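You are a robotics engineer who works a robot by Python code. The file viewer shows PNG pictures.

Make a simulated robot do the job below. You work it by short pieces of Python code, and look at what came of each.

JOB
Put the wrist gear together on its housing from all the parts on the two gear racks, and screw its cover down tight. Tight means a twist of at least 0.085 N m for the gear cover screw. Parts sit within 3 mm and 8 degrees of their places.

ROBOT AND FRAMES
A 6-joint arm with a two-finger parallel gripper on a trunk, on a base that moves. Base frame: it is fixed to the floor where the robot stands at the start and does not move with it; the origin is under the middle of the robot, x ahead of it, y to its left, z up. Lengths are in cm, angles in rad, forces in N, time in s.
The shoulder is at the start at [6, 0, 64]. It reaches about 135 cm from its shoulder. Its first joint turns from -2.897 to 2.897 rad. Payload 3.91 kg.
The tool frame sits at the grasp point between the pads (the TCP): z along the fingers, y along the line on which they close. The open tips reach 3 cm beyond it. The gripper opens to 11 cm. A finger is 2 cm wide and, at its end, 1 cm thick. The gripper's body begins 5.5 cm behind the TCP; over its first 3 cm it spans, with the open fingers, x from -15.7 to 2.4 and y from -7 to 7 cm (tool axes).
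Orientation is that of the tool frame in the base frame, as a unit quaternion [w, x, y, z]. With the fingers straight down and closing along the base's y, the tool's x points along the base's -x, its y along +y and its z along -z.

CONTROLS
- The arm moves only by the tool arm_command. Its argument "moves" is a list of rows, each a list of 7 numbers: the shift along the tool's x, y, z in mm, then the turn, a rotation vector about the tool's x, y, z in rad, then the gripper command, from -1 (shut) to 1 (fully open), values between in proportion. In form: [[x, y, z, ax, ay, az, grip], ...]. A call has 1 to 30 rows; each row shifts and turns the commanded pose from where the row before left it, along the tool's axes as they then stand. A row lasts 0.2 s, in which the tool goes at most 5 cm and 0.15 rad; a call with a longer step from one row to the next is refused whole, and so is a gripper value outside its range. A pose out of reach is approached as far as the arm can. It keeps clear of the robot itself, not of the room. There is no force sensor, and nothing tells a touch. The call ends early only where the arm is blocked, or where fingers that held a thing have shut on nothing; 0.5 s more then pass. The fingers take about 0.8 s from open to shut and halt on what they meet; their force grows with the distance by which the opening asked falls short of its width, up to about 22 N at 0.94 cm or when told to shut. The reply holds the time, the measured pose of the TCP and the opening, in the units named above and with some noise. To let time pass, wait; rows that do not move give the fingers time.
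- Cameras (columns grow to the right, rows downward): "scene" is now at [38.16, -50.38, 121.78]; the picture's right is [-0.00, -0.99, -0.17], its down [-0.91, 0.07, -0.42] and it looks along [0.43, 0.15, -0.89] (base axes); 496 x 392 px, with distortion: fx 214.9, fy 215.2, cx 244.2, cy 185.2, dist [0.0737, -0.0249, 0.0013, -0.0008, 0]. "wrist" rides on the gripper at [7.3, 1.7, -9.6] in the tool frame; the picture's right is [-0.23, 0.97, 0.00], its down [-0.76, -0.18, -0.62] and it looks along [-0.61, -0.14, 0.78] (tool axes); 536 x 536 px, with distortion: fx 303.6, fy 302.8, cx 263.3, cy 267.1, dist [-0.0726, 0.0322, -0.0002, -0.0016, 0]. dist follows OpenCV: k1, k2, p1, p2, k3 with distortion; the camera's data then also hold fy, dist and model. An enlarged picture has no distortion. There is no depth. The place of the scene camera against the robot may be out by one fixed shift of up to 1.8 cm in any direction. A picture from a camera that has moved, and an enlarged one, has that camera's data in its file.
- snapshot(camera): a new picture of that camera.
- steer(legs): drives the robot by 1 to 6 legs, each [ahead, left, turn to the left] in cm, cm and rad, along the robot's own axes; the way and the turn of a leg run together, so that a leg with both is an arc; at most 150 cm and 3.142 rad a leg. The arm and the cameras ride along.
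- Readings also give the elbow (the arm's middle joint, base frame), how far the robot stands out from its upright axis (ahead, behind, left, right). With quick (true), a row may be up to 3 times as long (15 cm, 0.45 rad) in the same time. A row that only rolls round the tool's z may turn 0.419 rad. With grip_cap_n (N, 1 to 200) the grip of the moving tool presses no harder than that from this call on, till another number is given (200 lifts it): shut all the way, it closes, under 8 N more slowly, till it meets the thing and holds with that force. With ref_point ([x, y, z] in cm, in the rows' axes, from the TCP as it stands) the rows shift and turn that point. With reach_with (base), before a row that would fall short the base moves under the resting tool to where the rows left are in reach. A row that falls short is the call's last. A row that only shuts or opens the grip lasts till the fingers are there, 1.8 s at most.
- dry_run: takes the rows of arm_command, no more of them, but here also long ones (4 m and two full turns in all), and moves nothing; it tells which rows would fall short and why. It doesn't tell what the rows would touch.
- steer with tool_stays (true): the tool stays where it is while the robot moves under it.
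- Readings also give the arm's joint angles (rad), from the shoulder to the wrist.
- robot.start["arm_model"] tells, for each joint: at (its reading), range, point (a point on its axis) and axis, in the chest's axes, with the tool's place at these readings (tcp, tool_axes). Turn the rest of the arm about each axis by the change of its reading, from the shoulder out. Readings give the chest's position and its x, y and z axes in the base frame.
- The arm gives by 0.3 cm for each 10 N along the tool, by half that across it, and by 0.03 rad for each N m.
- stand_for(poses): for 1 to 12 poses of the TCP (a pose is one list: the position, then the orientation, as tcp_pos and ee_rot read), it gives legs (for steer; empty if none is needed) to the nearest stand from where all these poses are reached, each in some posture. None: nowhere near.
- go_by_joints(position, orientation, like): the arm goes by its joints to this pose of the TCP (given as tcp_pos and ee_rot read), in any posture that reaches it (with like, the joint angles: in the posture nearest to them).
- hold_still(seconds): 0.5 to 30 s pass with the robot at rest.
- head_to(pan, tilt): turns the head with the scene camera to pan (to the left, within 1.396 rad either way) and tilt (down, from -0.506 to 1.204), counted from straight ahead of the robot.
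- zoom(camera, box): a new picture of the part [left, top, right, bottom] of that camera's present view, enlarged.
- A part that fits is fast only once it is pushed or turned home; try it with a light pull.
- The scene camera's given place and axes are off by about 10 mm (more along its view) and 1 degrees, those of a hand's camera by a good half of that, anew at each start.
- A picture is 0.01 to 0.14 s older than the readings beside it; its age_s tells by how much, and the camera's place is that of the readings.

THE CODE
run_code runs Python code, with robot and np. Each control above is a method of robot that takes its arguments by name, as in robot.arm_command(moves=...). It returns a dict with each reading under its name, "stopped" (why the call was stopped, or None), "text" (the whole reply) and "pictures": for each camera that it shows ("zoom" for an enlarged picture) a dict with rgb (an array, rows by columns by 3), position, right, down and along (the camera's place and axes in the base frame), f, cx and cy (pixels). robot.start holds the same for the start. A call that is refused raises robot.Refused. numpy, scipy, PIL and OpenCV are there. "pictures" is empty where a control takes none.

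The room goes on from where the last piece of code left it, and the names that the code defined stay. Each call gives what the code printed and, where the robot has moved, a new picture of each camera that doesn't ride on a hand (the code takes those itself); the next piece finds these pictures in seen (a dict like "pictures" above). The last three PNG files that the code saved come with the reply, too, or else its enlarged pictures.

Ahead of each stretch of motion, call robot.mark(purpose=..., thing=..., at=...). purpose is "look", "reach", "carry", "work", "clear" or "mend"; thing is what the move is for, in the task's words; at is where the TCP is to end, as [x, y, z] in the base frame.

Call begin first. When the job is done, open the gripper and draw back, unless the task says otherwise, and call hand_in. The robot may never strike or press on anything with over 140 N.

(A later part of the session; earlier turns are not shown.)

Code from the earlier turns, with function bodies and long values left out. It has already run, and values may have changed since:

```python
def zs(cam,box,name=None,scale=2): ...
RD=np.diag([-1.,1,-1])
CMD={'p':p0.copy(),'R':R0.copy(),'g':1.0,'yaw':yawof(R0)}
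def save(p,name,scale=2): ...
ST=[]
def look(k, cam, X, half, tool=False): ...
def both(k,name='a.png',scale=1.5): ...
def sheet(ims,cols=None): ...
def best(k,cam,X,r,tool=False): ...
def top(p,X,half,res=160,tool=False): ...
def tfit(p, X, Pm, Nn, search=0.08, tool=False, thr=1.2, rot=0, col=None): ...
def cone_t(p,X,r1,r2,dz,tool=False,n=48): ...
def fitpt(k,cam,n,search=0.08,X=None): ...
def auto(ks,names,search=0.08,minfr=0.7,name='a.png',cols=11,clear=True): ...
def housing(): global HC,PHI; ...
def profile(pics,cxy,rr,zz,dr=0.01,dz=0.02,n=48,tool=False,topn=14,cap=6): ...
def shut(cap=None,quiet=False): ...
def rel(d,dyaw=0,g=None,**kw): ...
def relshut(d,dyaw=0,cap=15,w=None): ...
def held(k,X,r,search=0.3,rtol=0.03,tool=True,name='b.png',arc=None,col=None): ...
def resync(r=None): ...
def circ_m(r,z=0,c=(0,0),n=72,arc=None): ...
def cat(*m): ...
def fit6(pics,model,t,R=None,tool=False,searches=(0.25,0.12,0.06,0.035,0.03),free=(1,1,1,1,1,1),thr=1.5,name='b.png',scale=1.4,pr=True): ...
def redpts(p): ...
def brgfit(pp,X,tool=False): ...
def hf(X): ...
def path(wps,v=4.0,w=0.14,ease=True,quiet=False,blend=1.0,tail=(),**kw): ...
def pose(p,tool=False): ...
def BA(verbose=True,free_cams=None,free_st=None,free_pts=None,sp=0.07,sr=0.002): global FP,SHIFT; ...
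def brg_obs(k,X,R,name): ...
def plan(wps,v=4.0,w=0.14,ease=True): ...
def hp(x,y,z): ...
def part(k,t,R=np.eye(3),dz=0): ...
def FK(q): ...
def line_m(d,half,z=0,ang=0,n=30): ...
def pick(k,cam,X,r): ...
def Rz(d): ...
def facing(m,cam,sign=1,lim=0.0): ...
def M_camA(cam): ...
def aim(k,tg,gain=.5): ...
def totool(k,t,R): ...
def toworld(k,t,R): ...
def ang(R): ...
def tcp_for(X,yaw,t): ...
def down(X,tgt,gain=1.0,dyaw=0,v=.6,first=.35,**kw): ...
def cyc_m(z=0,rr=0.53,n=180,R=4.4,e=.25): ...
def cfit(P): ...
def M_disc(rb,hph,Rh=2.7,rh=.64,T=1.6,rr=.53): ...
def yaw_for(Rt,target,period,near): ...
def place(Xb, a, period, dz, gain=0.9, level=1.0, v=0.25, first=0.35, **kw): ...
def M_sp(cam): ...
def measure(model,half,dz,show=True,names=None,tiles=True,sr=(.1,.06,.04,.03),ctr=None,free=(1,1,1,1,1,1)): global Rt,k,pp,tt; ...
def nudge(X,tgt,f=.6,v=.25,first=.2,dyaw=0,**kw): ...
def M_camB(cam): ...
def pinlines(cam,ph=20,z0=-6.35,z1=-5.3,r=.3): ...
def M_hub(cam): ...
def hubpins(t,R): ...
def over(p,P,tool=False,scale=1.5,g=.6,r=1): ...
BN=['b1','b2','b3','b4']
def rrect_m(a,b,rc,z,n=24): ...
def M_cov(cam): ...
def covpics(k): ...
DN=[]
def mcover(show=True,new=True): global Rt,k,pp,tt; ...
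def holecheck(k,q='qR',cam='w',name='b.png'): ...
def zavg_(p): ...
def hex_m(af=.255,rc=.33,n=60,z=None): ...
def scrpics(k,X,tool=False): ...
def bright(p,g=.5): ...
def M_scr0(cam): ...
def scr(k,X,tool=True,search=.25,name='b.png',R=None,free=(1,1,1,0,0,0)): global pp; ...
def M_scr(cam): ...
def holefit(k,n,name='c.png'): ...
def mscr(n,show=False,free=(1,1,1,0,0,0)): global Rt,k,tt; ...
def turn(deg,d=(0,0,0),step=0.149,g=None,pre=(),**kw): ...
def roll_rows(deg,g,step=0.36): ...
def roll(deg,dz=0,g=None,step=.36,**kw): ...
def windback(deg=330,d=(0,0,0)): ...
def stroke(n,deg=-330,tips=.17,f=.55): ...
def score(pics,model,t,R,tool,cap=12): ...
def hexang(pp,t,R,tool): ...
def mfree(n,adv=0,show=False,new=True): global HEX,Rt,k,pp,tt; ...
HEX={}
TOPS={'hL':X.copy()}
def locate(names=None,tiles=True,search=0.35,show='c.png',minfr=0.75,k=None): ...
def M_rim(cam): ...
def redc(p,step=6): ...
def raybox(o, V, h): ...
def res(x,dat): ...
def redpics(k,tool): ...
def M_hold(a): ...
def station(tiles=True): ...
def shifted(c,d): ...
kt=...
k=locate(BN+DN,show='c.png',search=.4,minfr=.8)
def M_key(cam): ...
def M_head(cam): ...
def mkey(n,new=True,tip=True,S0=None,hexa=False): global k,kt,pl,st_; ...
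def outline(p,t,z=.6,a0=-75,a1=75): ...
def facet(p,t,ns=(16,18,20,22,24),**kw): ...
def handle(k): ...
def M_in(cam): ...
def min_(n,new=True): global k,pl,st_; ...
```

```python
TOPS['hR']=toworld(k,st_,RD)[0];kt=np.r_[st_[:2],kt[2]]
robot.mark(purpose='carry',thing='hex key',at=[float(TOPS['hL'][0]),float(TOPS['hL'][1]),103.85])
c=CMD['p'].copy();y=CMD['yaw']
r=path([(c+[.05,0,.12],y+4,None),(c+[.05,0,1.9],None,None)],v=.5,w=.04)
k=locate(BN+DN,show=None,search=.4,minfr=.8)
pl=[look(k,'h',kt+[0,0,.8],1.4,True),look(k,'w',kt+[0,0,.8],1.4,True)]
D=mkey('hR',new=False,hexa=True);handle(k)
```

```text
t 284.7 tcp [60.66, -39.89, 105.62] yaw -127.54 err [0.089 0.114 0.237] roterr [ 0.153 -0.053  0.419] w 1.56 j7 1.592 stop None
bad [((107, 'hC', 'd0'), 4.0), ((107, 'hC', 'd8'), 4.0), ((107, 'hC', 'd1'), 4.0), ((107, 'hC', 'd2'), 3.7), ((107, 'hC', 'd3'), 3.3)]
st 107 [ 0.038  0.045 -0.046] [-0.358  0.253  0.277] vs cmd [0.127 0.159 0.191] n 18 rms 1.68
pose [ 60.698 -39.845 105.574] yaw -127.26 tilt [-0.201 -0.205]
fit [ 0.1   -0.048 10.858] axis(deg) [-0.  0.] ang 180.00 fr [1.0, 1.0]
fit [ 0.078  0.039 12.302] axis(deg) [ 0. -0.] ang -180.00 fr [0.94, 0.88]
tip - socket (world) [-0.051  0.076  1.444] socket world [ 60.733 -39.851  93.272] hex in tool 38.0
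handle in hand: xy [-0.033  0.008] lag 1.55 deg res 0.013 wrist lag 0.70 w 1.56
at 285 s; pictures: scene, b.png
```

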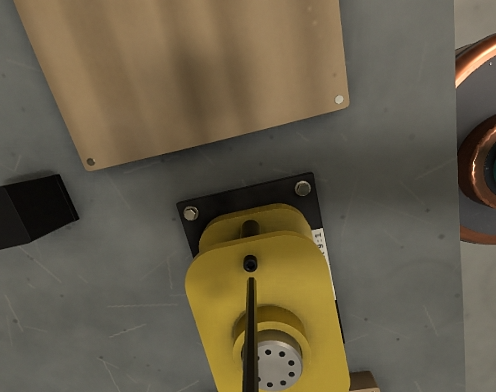

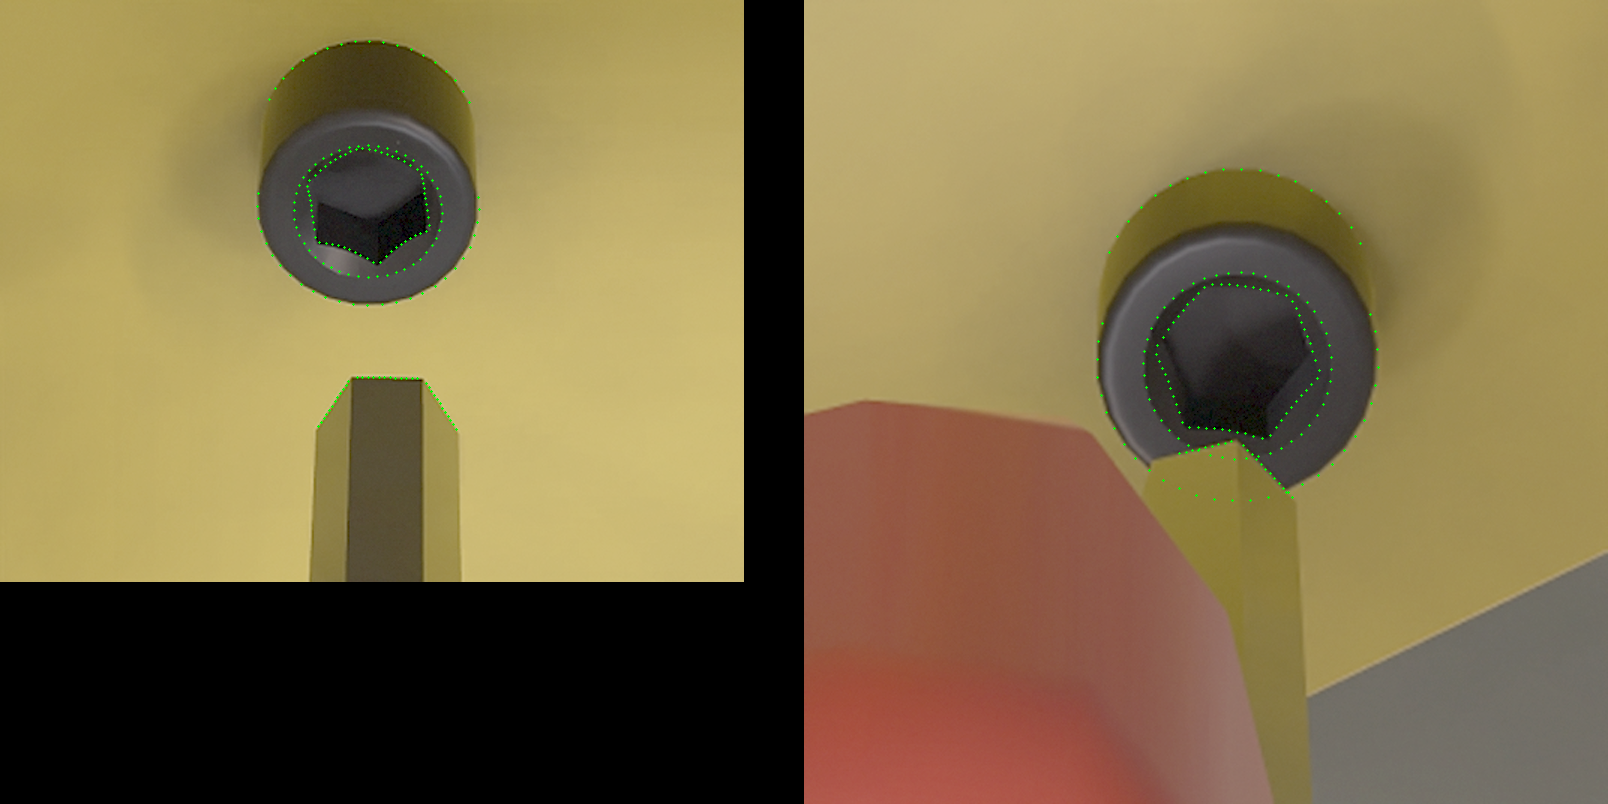

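```python
c=CMD['p'].copy();y=CMD['yaw'];Y=HEX['hL']+30-1.4-.55;print(HEX,Y)
tg=tcp_for(TOPS['hL']+[0,0,1.0],Y,kt)-np.array([.13,.11,.22])
mid=(c+tg)/2;mid[2]=107.0
r=path([(c+(mid-c)*[.35,.35,.75],y+(Y-y)*.2,None),(mid,(y+Y)/2,None),(tg+(mid-tg)*[.3,.3,.75],Y-(Y-y)*.17,None),(tg,Y,None)],v=2.0,w=.147)
k=locate(BN+DN,show=None,search=.4,minfr=.8);both(k)
pl=[look(k,'h',kt+[0,0,.5],1.4,True),look(k,'w',kt+[0,0,.5],1.4,True)]
D=mkey('hL',new=False,hexa=True);handle(k)
```

```text
{'hL': np.float64(39.09602463315656), 'hR': np.float64(34.49524938576502)} 67.14602463315656
t 290.2 tcp [65.72, -28.05, 105.05] yaw 67.73 err [-0.026  0.095  0.148] roterr [0.    0.    0.584] w 1.56 j7 -1.621 stop None
bad [((108, 'hC', 'd6'), 4.0), ((108, 'hC', 'd3'), 3.7), ((108, 'hC', 'd7'), 3.6), ((108, 'hC', 'd2'), 3.2)]
st 108 [ 0.077  0.08  -0.03 ] [ 0.077 -0.016  0.01 ] vs cmd [0.051 0.175 0.118] n 17 rms 1.57
pose [ 65.797 -27.97  105.02 ] yaw 67.74 tilt [0.016 0.077]
fit [ 0.101 -0.042 10.856] axis(deg) [-0.  0.] ang 180.00 fr [0.97, 1.0]
fit [ 0.15  -0.149 11.733] axis(deg) [-0. -0.] ang 180.00 fr [0.83, 0.61]
tip - socket (world) [-0.081  0.085  0.877] socket world [ 65.881 -28.15   93.287] hex in tool 31.0
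handle in hand: xy [-0.016  0.006] lag 0.74 deg res 0.013 wrist lag 0.59 w 1.56
at 290 s; pictures: scene, a.png, b.png
```

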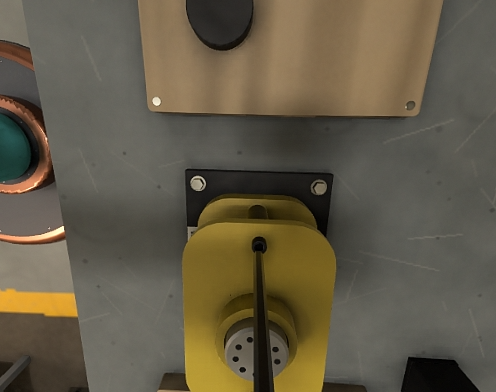

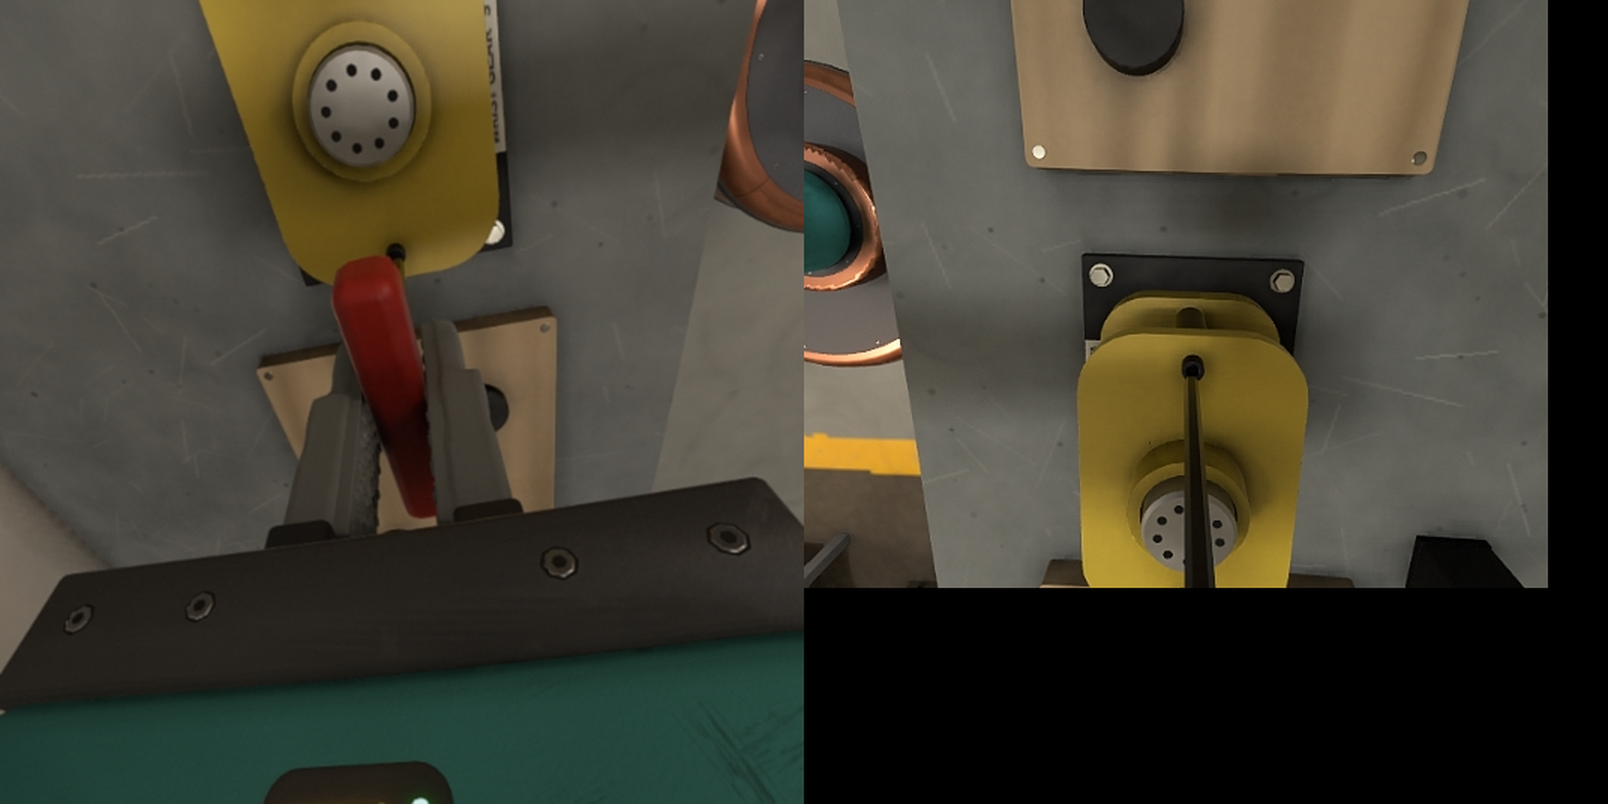

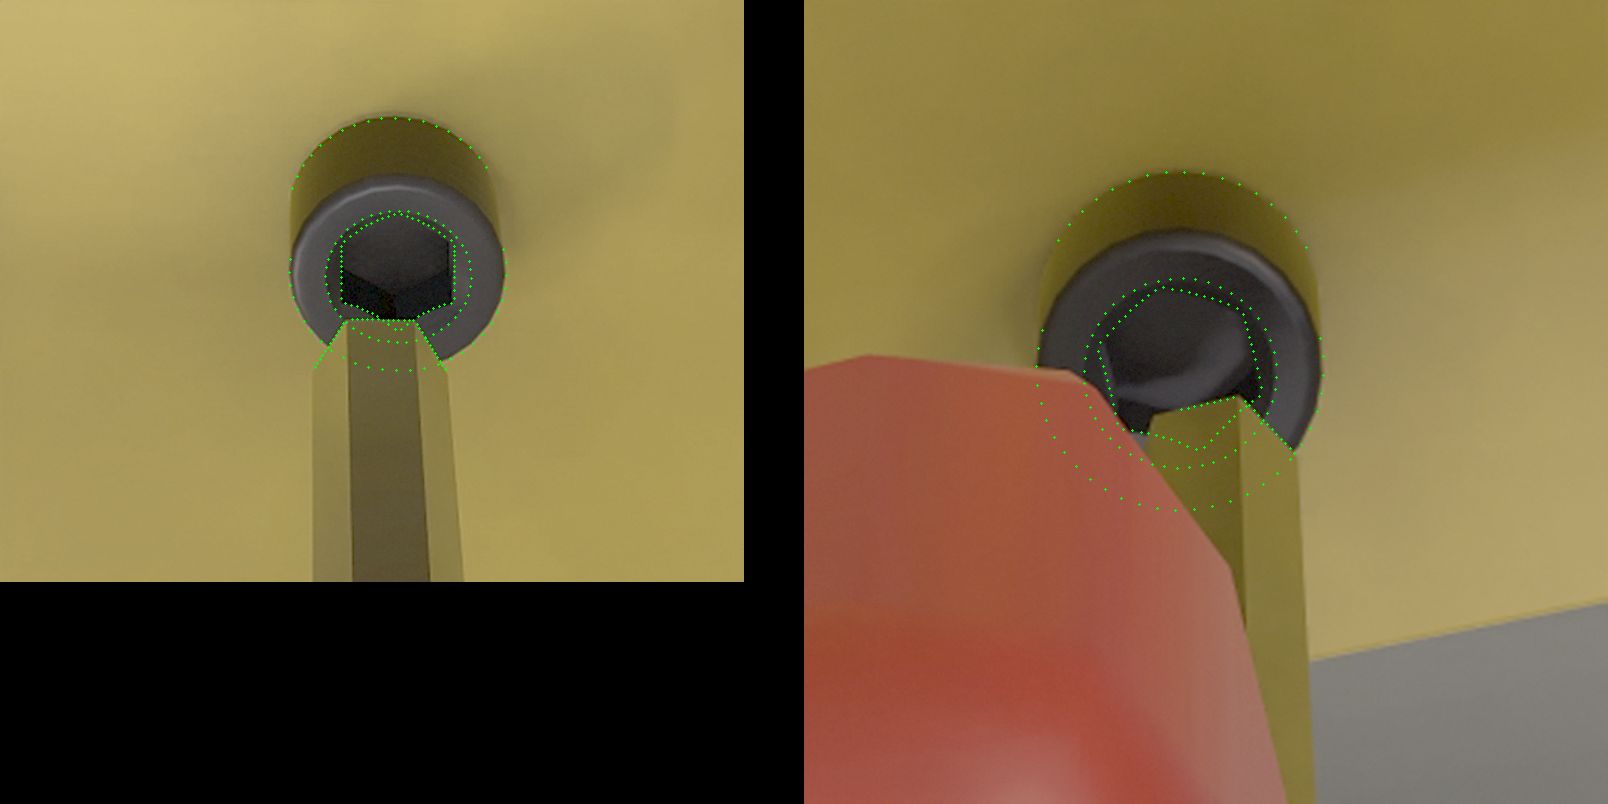

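```python
TOPS['hL']=toworld(k,st_,RD)[0]
save(bright(zs('scene',[150,0,290,110])),'c.png',1.5)
c=CMD['p'].copy();d=-D*[.7,.7,1]+[0,0,.1]
r=path([(c+d*[1,1,.3],None,None),(c+d,None,None)],v=.3)
D=mkey('hL')
```

```text
t 291.6 tcp [65.81, -28.23, 104.41] yaw 67.73 err [ 0.008 -0.025  0.285] roterr [-0.    -0.     0.584] w 1.56 j7 -1.621 stop None
bad [((109, 'hC', 'd6'), 4.1), ((109, 'hC', 'd3'), 3.9), ((109, 'hC', 'd7'), 3.4), ((109, 'hC', 'd2'), 3.1)]
st 109 [ 0.052  0.134 -0.067] [ 0.095 -0.026 -0.031] vs cmd [0.06  0.109 0.218] n 17 rms 1.60
pose [ 65.862 -28.096 104.343] yaw 67.70 tilt [0.026 0.095]
fit [ 0.1   -0.039 10.853] axis(deg) [0. 0.] ang -180.00 fr [1.0, 1.0]
fit [ 0.062 -0.037 11.049] axis(deg) [ 0. -0.] ang -180.00 fr [0.81, 0.6]
tip - socket (world) [-0.013 -0.036  0.196] socket world [ 65.878 -28.149  93.294] hex in tool 0
at 292 s; pictures: scene, c.png, b.png
```

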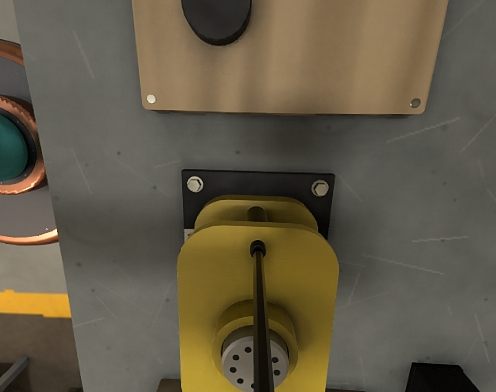

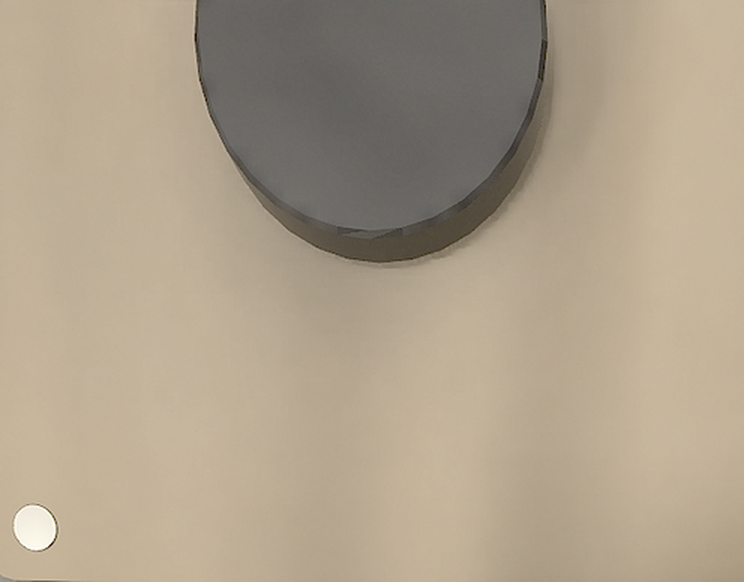

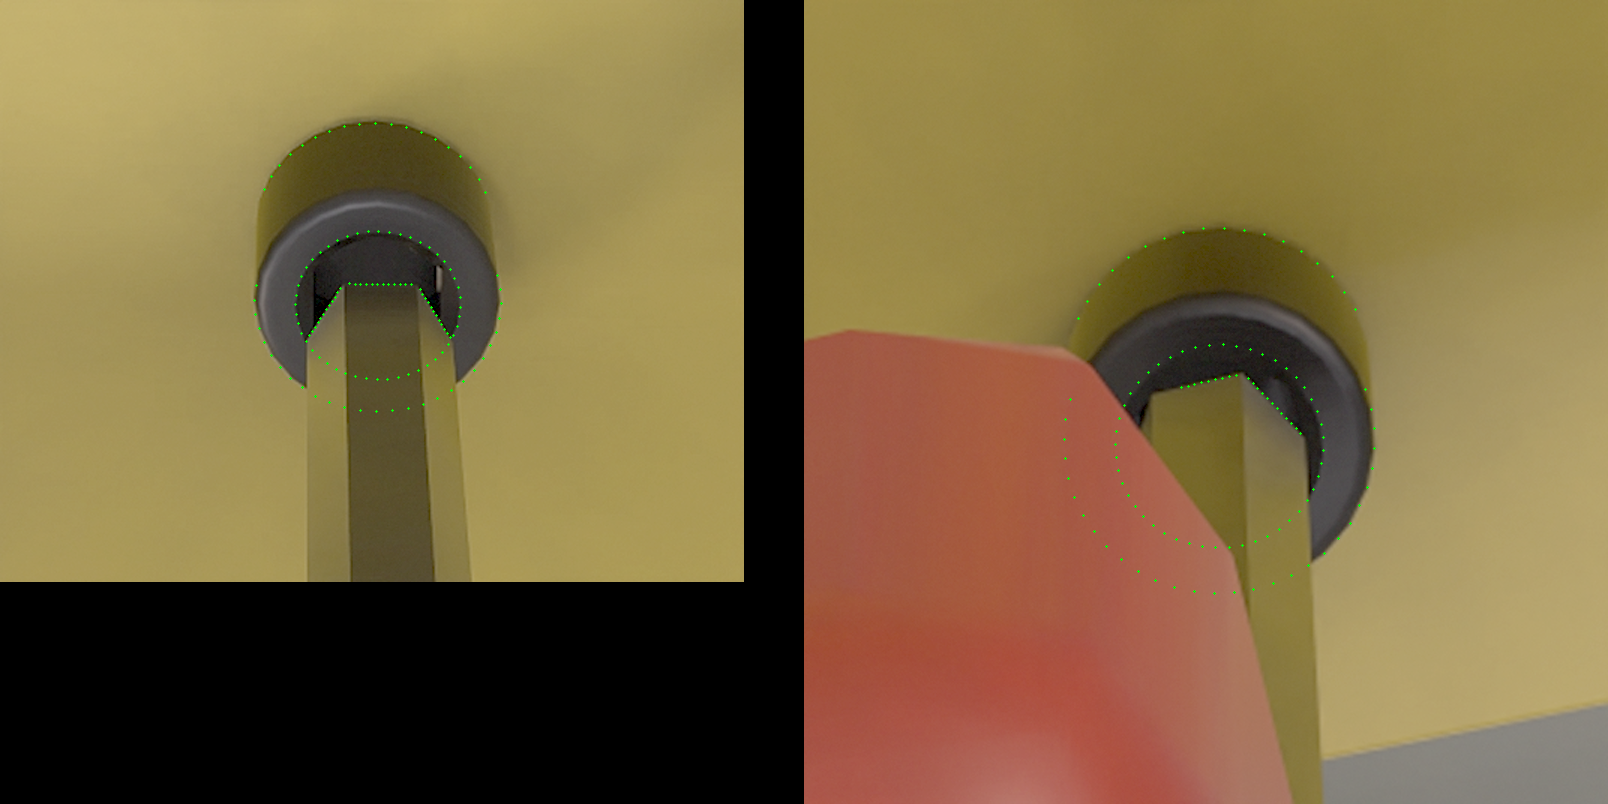

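```python
c=CMD['p'].copy()
r=path([(c+[.015,.026,-.1],None,None),(c+[.015,.026,-.58],None,None)],v=.13)
min_('hL')
```

```text
t 293.0 tcp [65.77, -28.16, 103.97] yaw 67.73 err [-0.047  0.019  0.425] roterr [ 0.254 -0.382  0.584] w 1.56 j7 -1.627 stop None
bad [((110, 'hC', 'd6'), 4.3), ((110, 'hC', 'd7'), 4.0), ((110, 'hC', 'd2'), 3.2), ((110, 'hC', 'd1'), 3.0)]
st 110 [-0.021  0.025 -0.125] [ 0.024  0.036 -0.017] vs cmd [-0.068  0.044  0.3  ] n 16 rms 1.56
pose [ 65.749 -28.135 103.845] yaw 67.71 tilt [0.345 0.279]
fit [ 0.036 -0.086 10.555] axis(deg) [-0. -0.] ang 180.00 fr [0.95, 0.88]
depth 0.297 socket world [ 65.879 -28.149  93.29 ]
handle in hand: xy [-0.012  0.005] lag 0.50 deg res 0.012 wrist lag 0.57 w 1.56
at 293 s; pictures: scene, b.png
```

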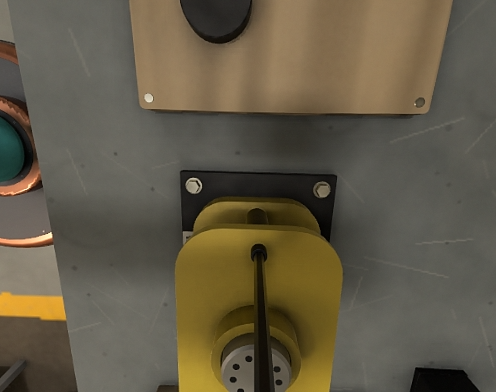

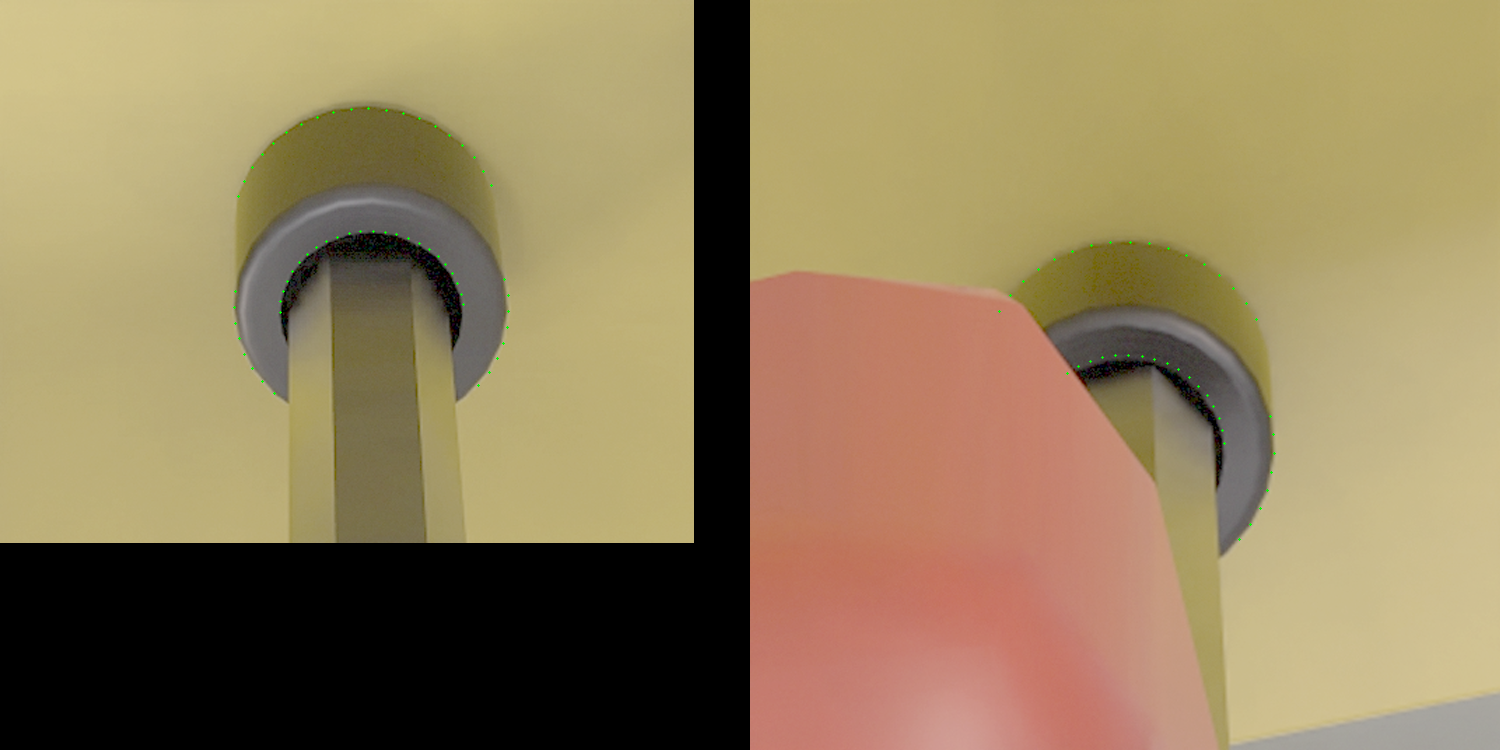

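```python
robot.mark(purpose='work',thing='far cover screw',at=[float(TOPS['hL'][0]),float(TOPS['hL'][1]),103.8])
r=turn(-135,(.06,-.07,-.11),step=.149);TOPS['hL'][2]-=.035;lag=min_('hL')
```

```text
t 296.9 tcp [65.84, -28.16, 103.79] yaw -67.25 err [-0.037  0.089  0.355] roterr [0.128 0.19  0.601] w 1.56 j7 0.733 stop None
bad [((111, 'w', 'b4'), 3.7)]
st 111 [ 0.062 -0.041 -0.012] [-0.105 -0.113  0.086] vs cmd [0.025 0.048 0.343] n 16 rms 1.02
pose [ 65.902 -28.201 103.778] yaw -67.17 tilt [-0.078  0.022]
fit [ 0.034  0.002 10.546] axis(deg) [-0. -0.] ang 180.00 fr [0.75, 1.0]
depth 0.307 socket world [ 65.877 -28.165  93.232]
handle in hand: xy [-0.021 -0.035] lag 0.24 deg res 0.008 wrist lag 0.69 w 1.56
at 297 s; pictures: scene, b.png
```

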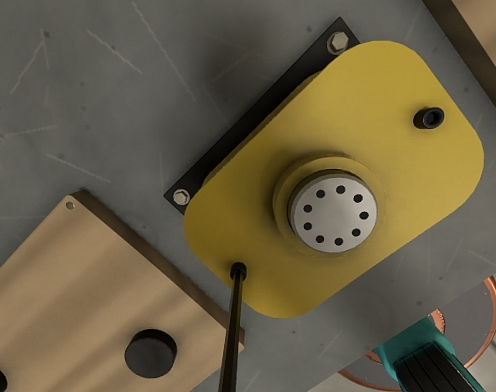

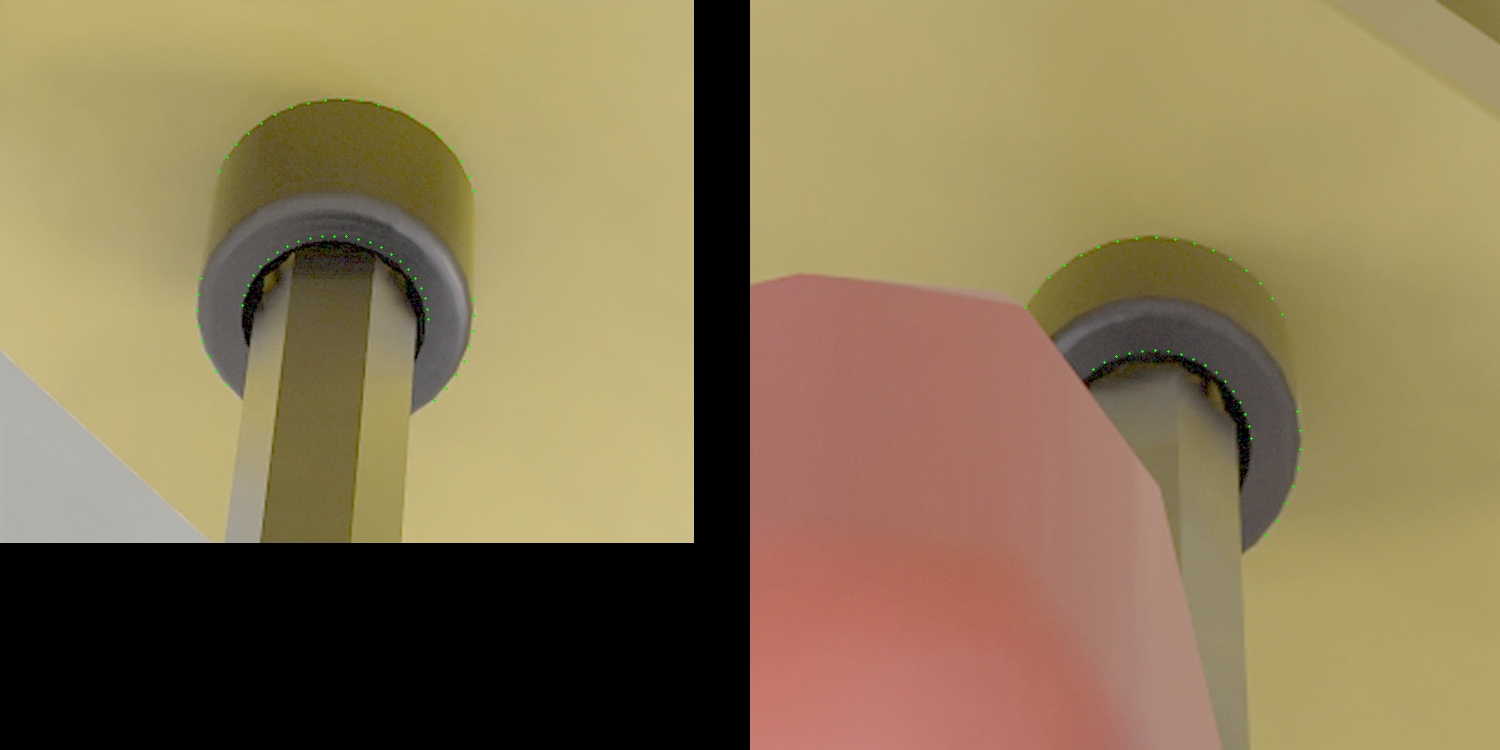

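```python
r=turn(-40,(0,0,0),step=.12);lag=min_('hL')
```

```text
t 298.8 tcp [65.85, -28.21, 103.75] yaw -107.25 err [-0.027  0.039  0.315] roterr [-0.118 -0.228  0.608] w 1.56 j7 1.431 stop None
st 112 [-0.034  0.023  0.066] [ 0.057 -0.059  0.041] vs cmd [-0.061  0.062  0.381] n 11 rms 0.51
pose [ 65.816 -28.187 103.816] yaw -107.20 tilt [ 0.287 -0.059]
fit [ 0.038 -0.003 10.535] axis(deg) [ 0. -0.] ang -180.00 fr [0.95, 1.0]
depth 0.317 socket world [ 65.877 -28.161  93.281]
handle in hand: xy [-0.029 -0.027] lag 0.54 deg res 0.010 wrist lag 0.65 w 1.56
at 299 s; pictures: scene, b.png
```

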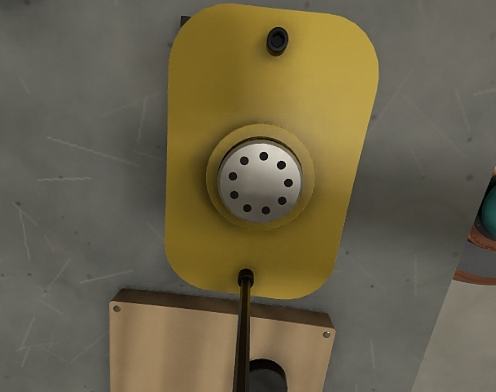

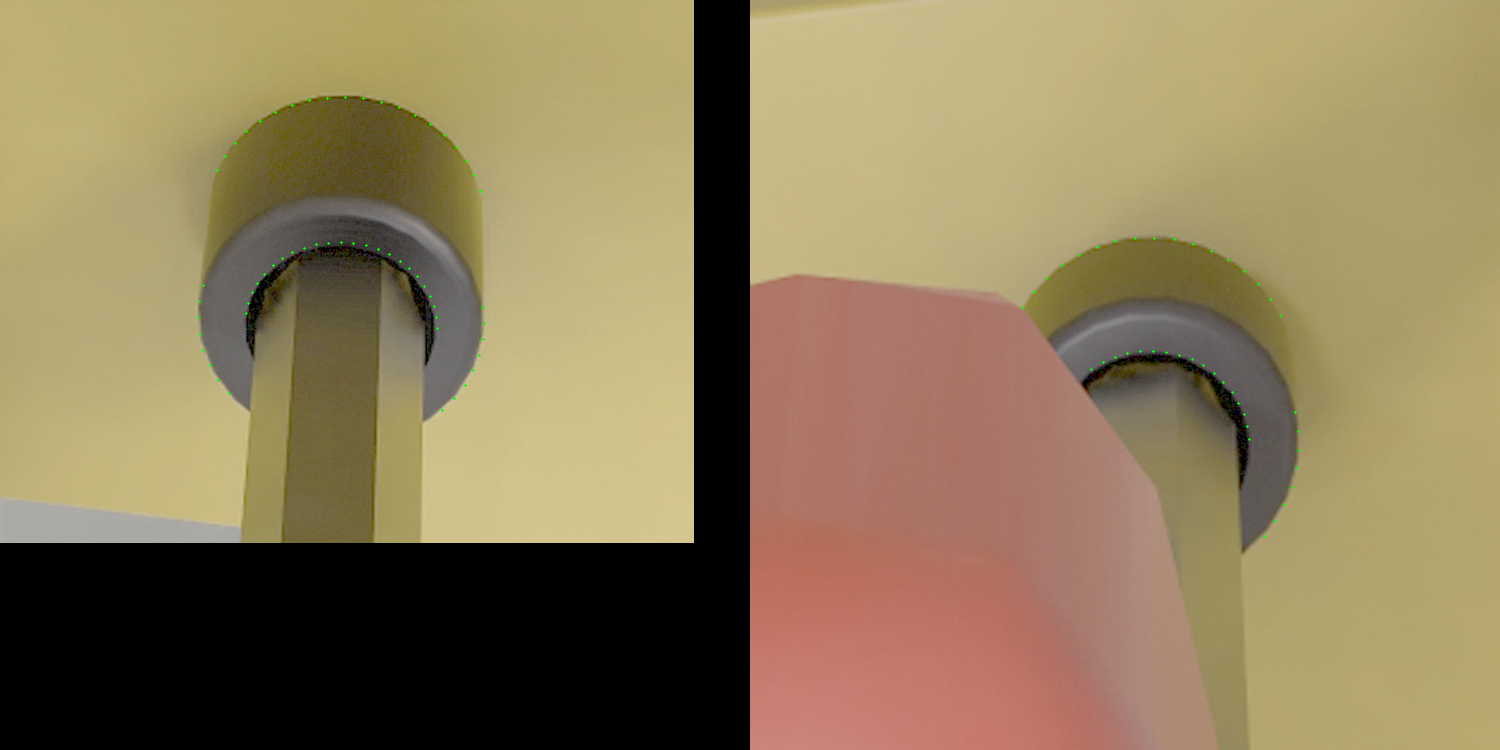

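```python
r=turn(-31,(0,0,0),step=.1);lag=min_('hL')
```

```text
t 300.8 tcp [65.84, -28.26, 103.74] yaw -137.69 err [-0.037 -0.011  0.305] roterr [ 0.147 -0.067  1.159] w 1.63 j7 1.96 stop None
st 113 [-0.027  0.059  0.033] [-0.12   0.026  0.142] vs cmd [-0.064  0.048  0.338] n 15 rms 0.67
pose [ 65.813 -28.201 103.773] yaw -137.55 tilt [0.039 0.029]
fit [ 0.074  0.008 10.527] axis(deg) [ 0. -0.] ang -180.00 fr [0.85, 1.0]
depth 0.326 socket world [ 65.88  -28.152  93.247]
handle in hand: xy [ 0.001 -0.02 ] lag 3.95 deg res 0.012 wrist lag 1.30 w 1.63
at 301 s; pictures: scene, b.png
```

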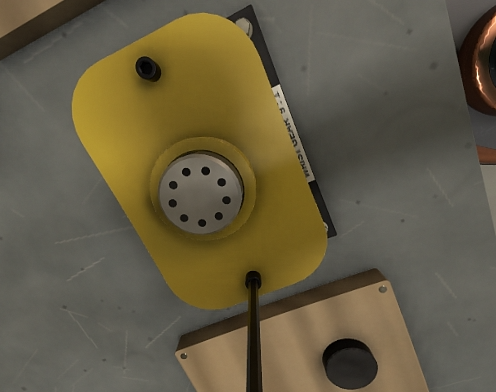

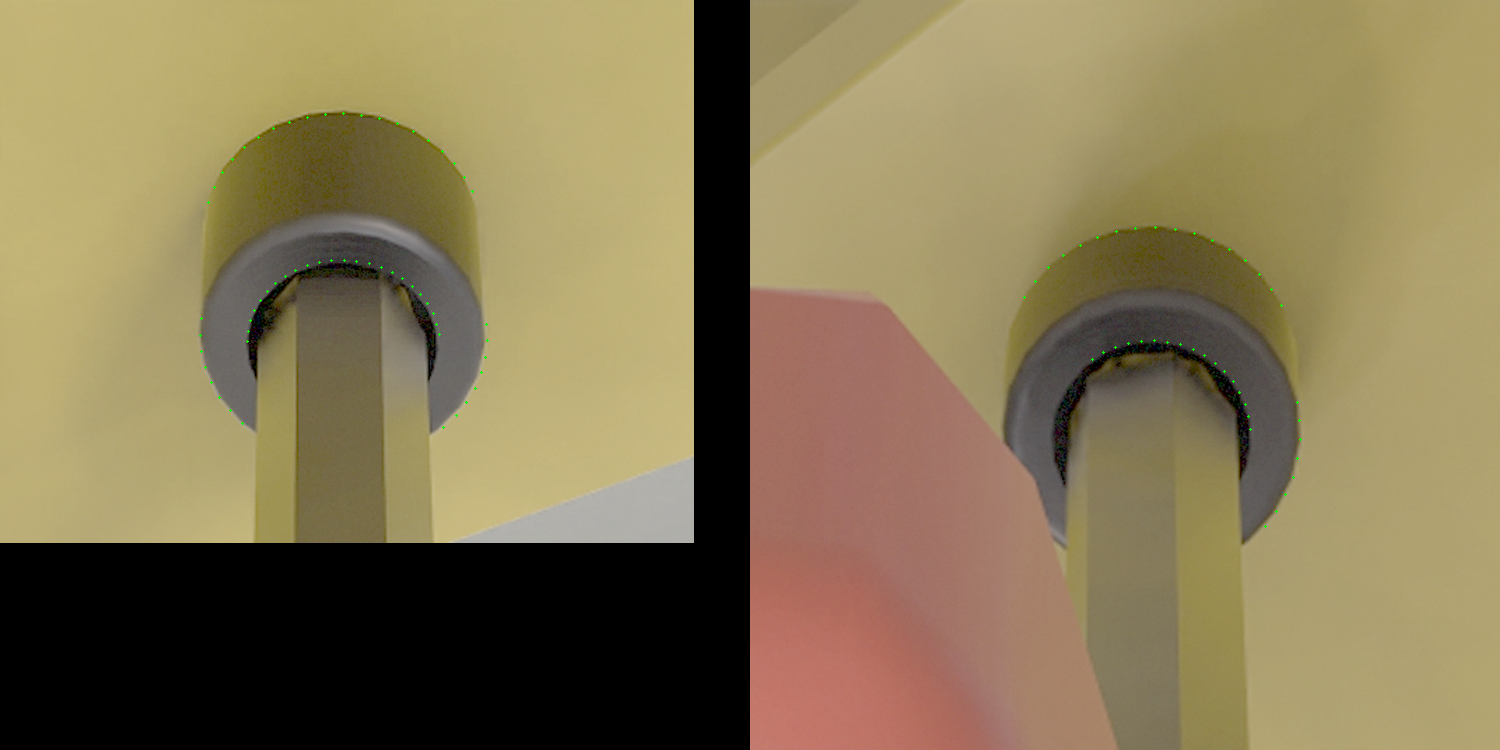

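```python
TOPS['hL']=toworld(k,st_,RD)[0];kt=np.r_[st_[:2],kt[2]-.02]
robot.mark(purpose='carry',thing='hex key',at=[76.33,-53.96,96.6])
c=CMD['p'].copy();y=CMD['yaw']
r=path([(c+[0,0,.12],y+5.5,None),(c+[0,0,1.9],None,None)],v=.5,w=.05)
k=locate(BN+DN,show=None,search=.4,minfr=.8);both(k)
pl=[look(k,'h',kt+[0,0,.8],1.4,True),look(k,'w',kt+[0,0,.8],1.4,True)]
D=mkey('hL',new=False,hexa=True);handle(k)
pr_=[bright(p) for p in (look(k,'h',TOPS['hR'],.9),) if p is not None]
t_,_=fit6(pr_,M_scr0,TOPS['hR'],np.eye(3),False,(.08,.04,.02),(1,1,0,0,0,0),name=None);a=hexang(pr_,t_,np.eye(3),False);print('near screw hex',a)
save(over(pr_[0],t_+hex_m()[0]@Rz(a).T,g=1),'c.png',1)
```

```text
t 303.0 tcp [65.86, -28.18, 105.46] yaw -132.97 err [-0.017  0.069  0.125] roterr [-0.105 -0.045  0.383] w 1.55 j7 1.878 stop None
st 114 [-0.042  0.043 -0.008] [ 0.053 -0.088  0.151] vs cmd [-0.06   0.112  0.117] n 14 rms 0.68
pose [ 65.818 -28.137 105.452] yaw -132.82 tilt [ 0.134 -0.052]
fit [ 0.07  -0.026 10.835] axis(deg) [-0. -0.] ang 180.00 fr [0.97, 1.0]
fit [ 0.018  0.034 12.207] axis(deg) [0. 0.] ang 180.00 fr [0.9, 0.79]
tip - socket (world) [-0.011  0.08   1.372] socket world [ 65.883 -28.158  93.245] hex in tool 39.0
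handle in hand: xy [ 0.022 -0.003] lag 1.32 deg res 0.013 wrist lag 0.53 w 1.55
fit [ 60.724 -39.804  93.274] axis(deg) [ 0. -0.] ang 0.00 fr [0.99]
near screw hex 34.0
at 303 s; pictures: scene, a.png, b.png, c.png
```

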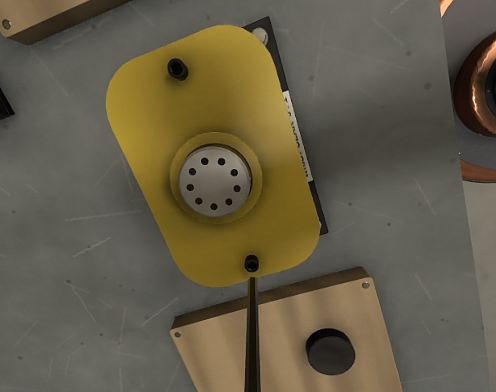

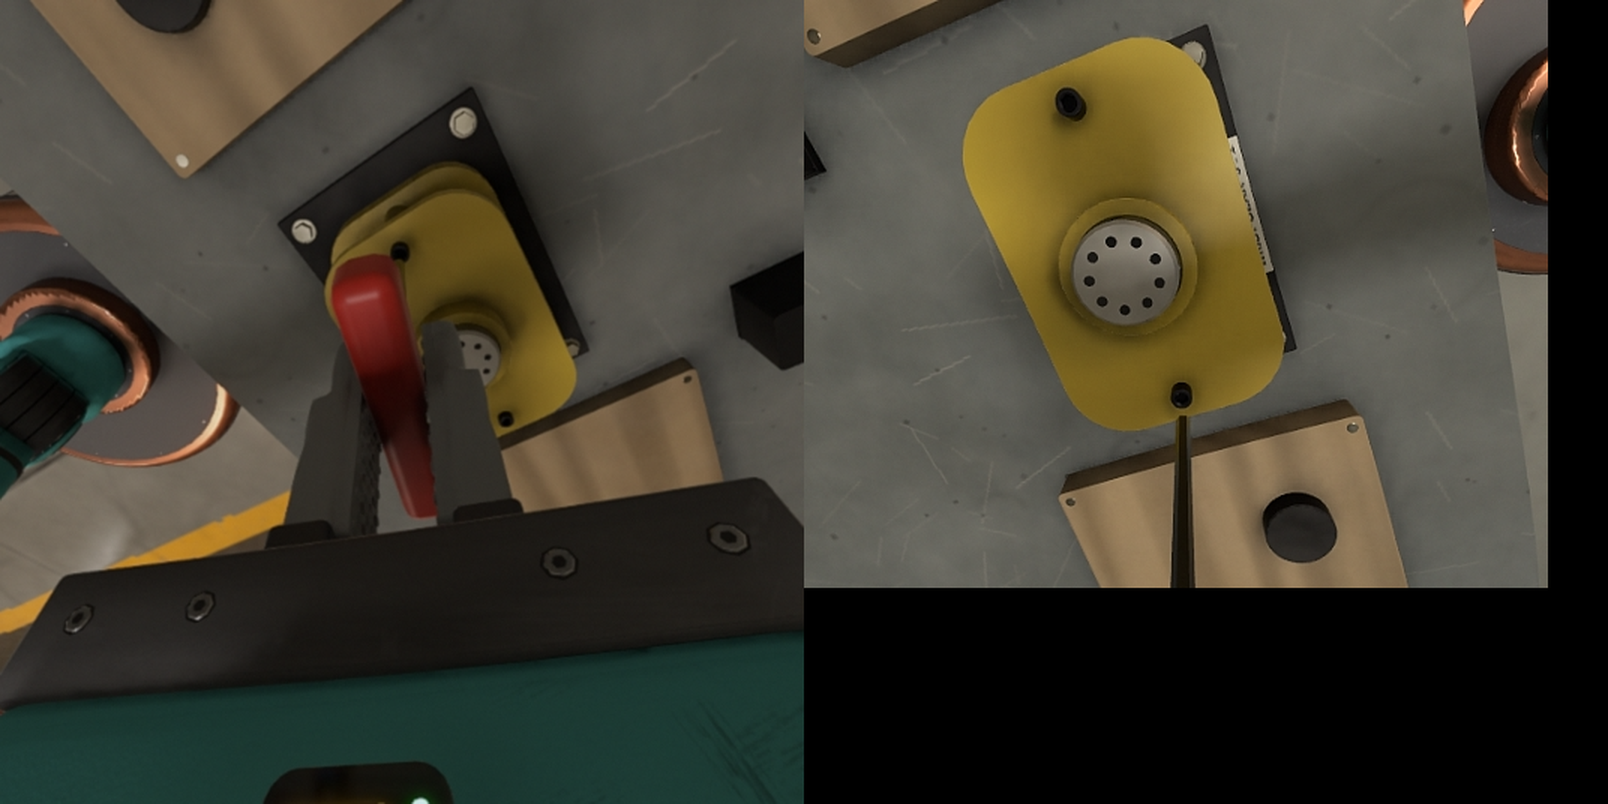

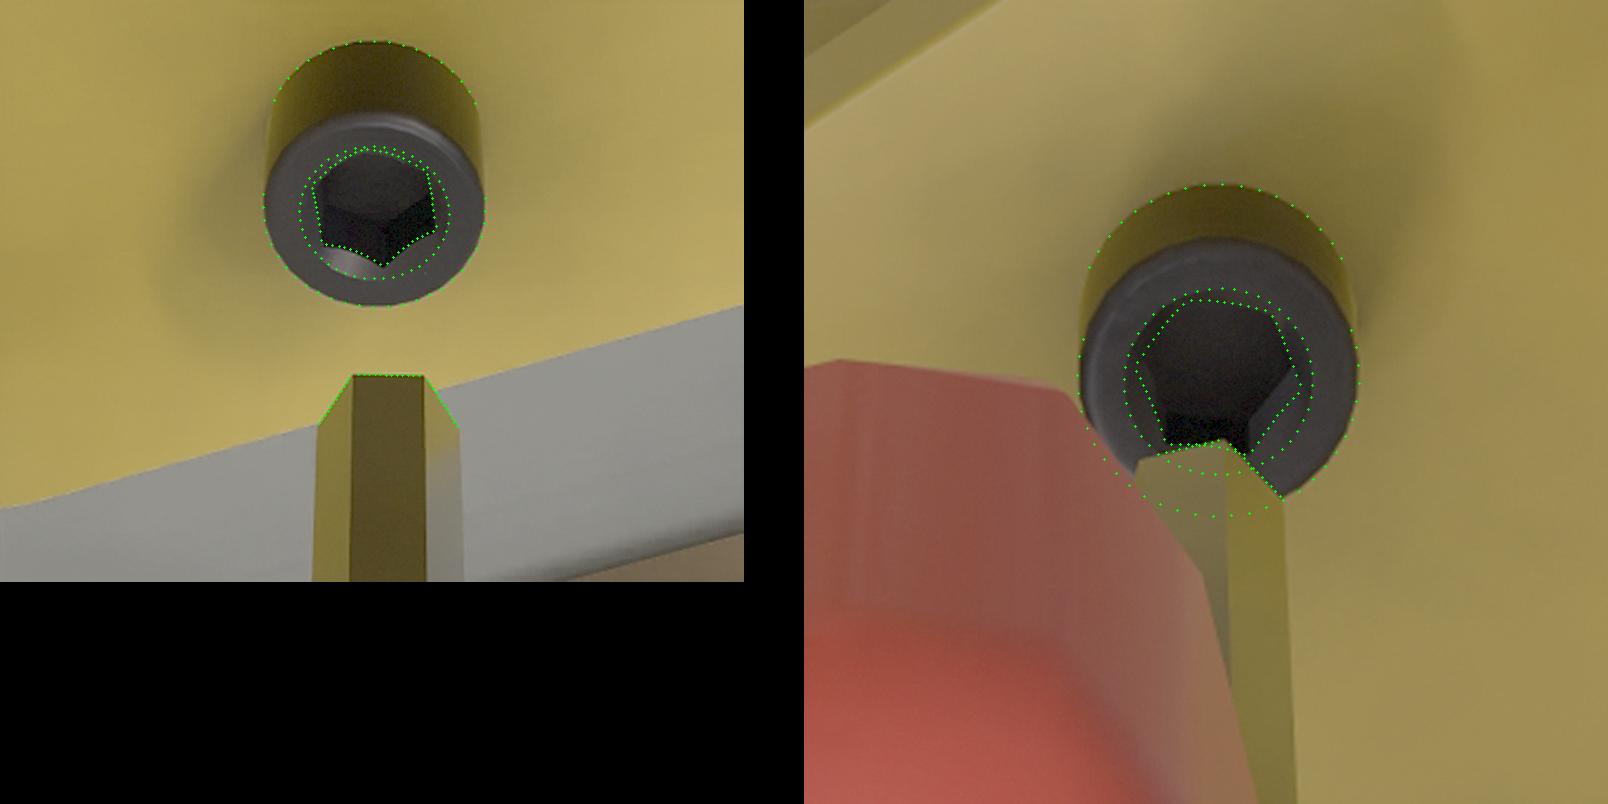

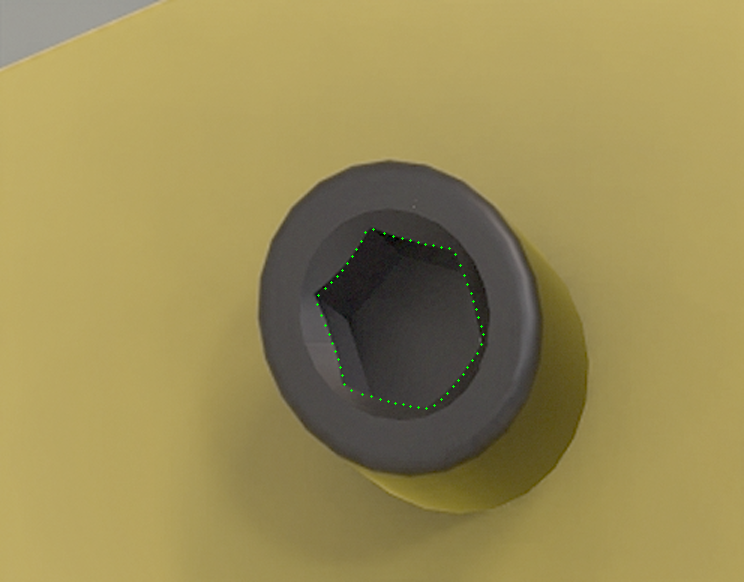

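```python
def hexfit(p,X,a0):
    pb=[bright(p)];c=[X+[a,b,0] for a in np.arange(-.14,.141,.02) for b in np.arange(-.14,.141,.02)]
    t0=c[int(np.argmax([score(pb,M_scr0,q,np.eye(3),False) for q in c]))]
    t_,_=fit6(pb,M_scr0,t0,np.eye(3),False,(.03,.02),(1,1,0,0,0,0),name=None,pr=False)
    m=hex_m(.26);f=lambda cam:facing(m,cam,-1,-.05)
    t_,R_=fit6(pb,f,t_,Rz(a0),False,(.03,.02,.012,.012),(1,1,0,0,0,1),name=None,pr=False)
    return np.degrees(np.arctan2(R_[1,0],R_[0,0]))%60,t_
ims=[]
for kk,p in [(94,ST[94]['pics'][-2]),(107,ST[107]['pics'][-2])]+[(kk,best(kk,'h',TOPS['hR'],.5)) for kk in (111,112,113)]+[(114,ST[114]['pics'][-1])]:
    a,t_=hexfit(p,TOPS['hR']+[0,0,.07*(kk==94)],32);print(kk,round(a,1),p['f'])
    ims.append(top(bright(p,.6),t_-[0,0,.05],.55,400))
save(sheet(ims,3),'a.png',1)
print('far',hexfit(pl[0],TOPS['hL'],26)[0],hexfit(ST[108]['pics'][-2],TOPS['hL']+[0,0,.05],39)[0])
```

```text
94 33.8 1932.6
107 32.2 2211.7
111 30.7 664.7
112 31.0 674.0
113 31.9 676.5
114 31.7 2337.6
far 26.059291394898803 37.24438823424048
at 303 s; pictures: a.png
```

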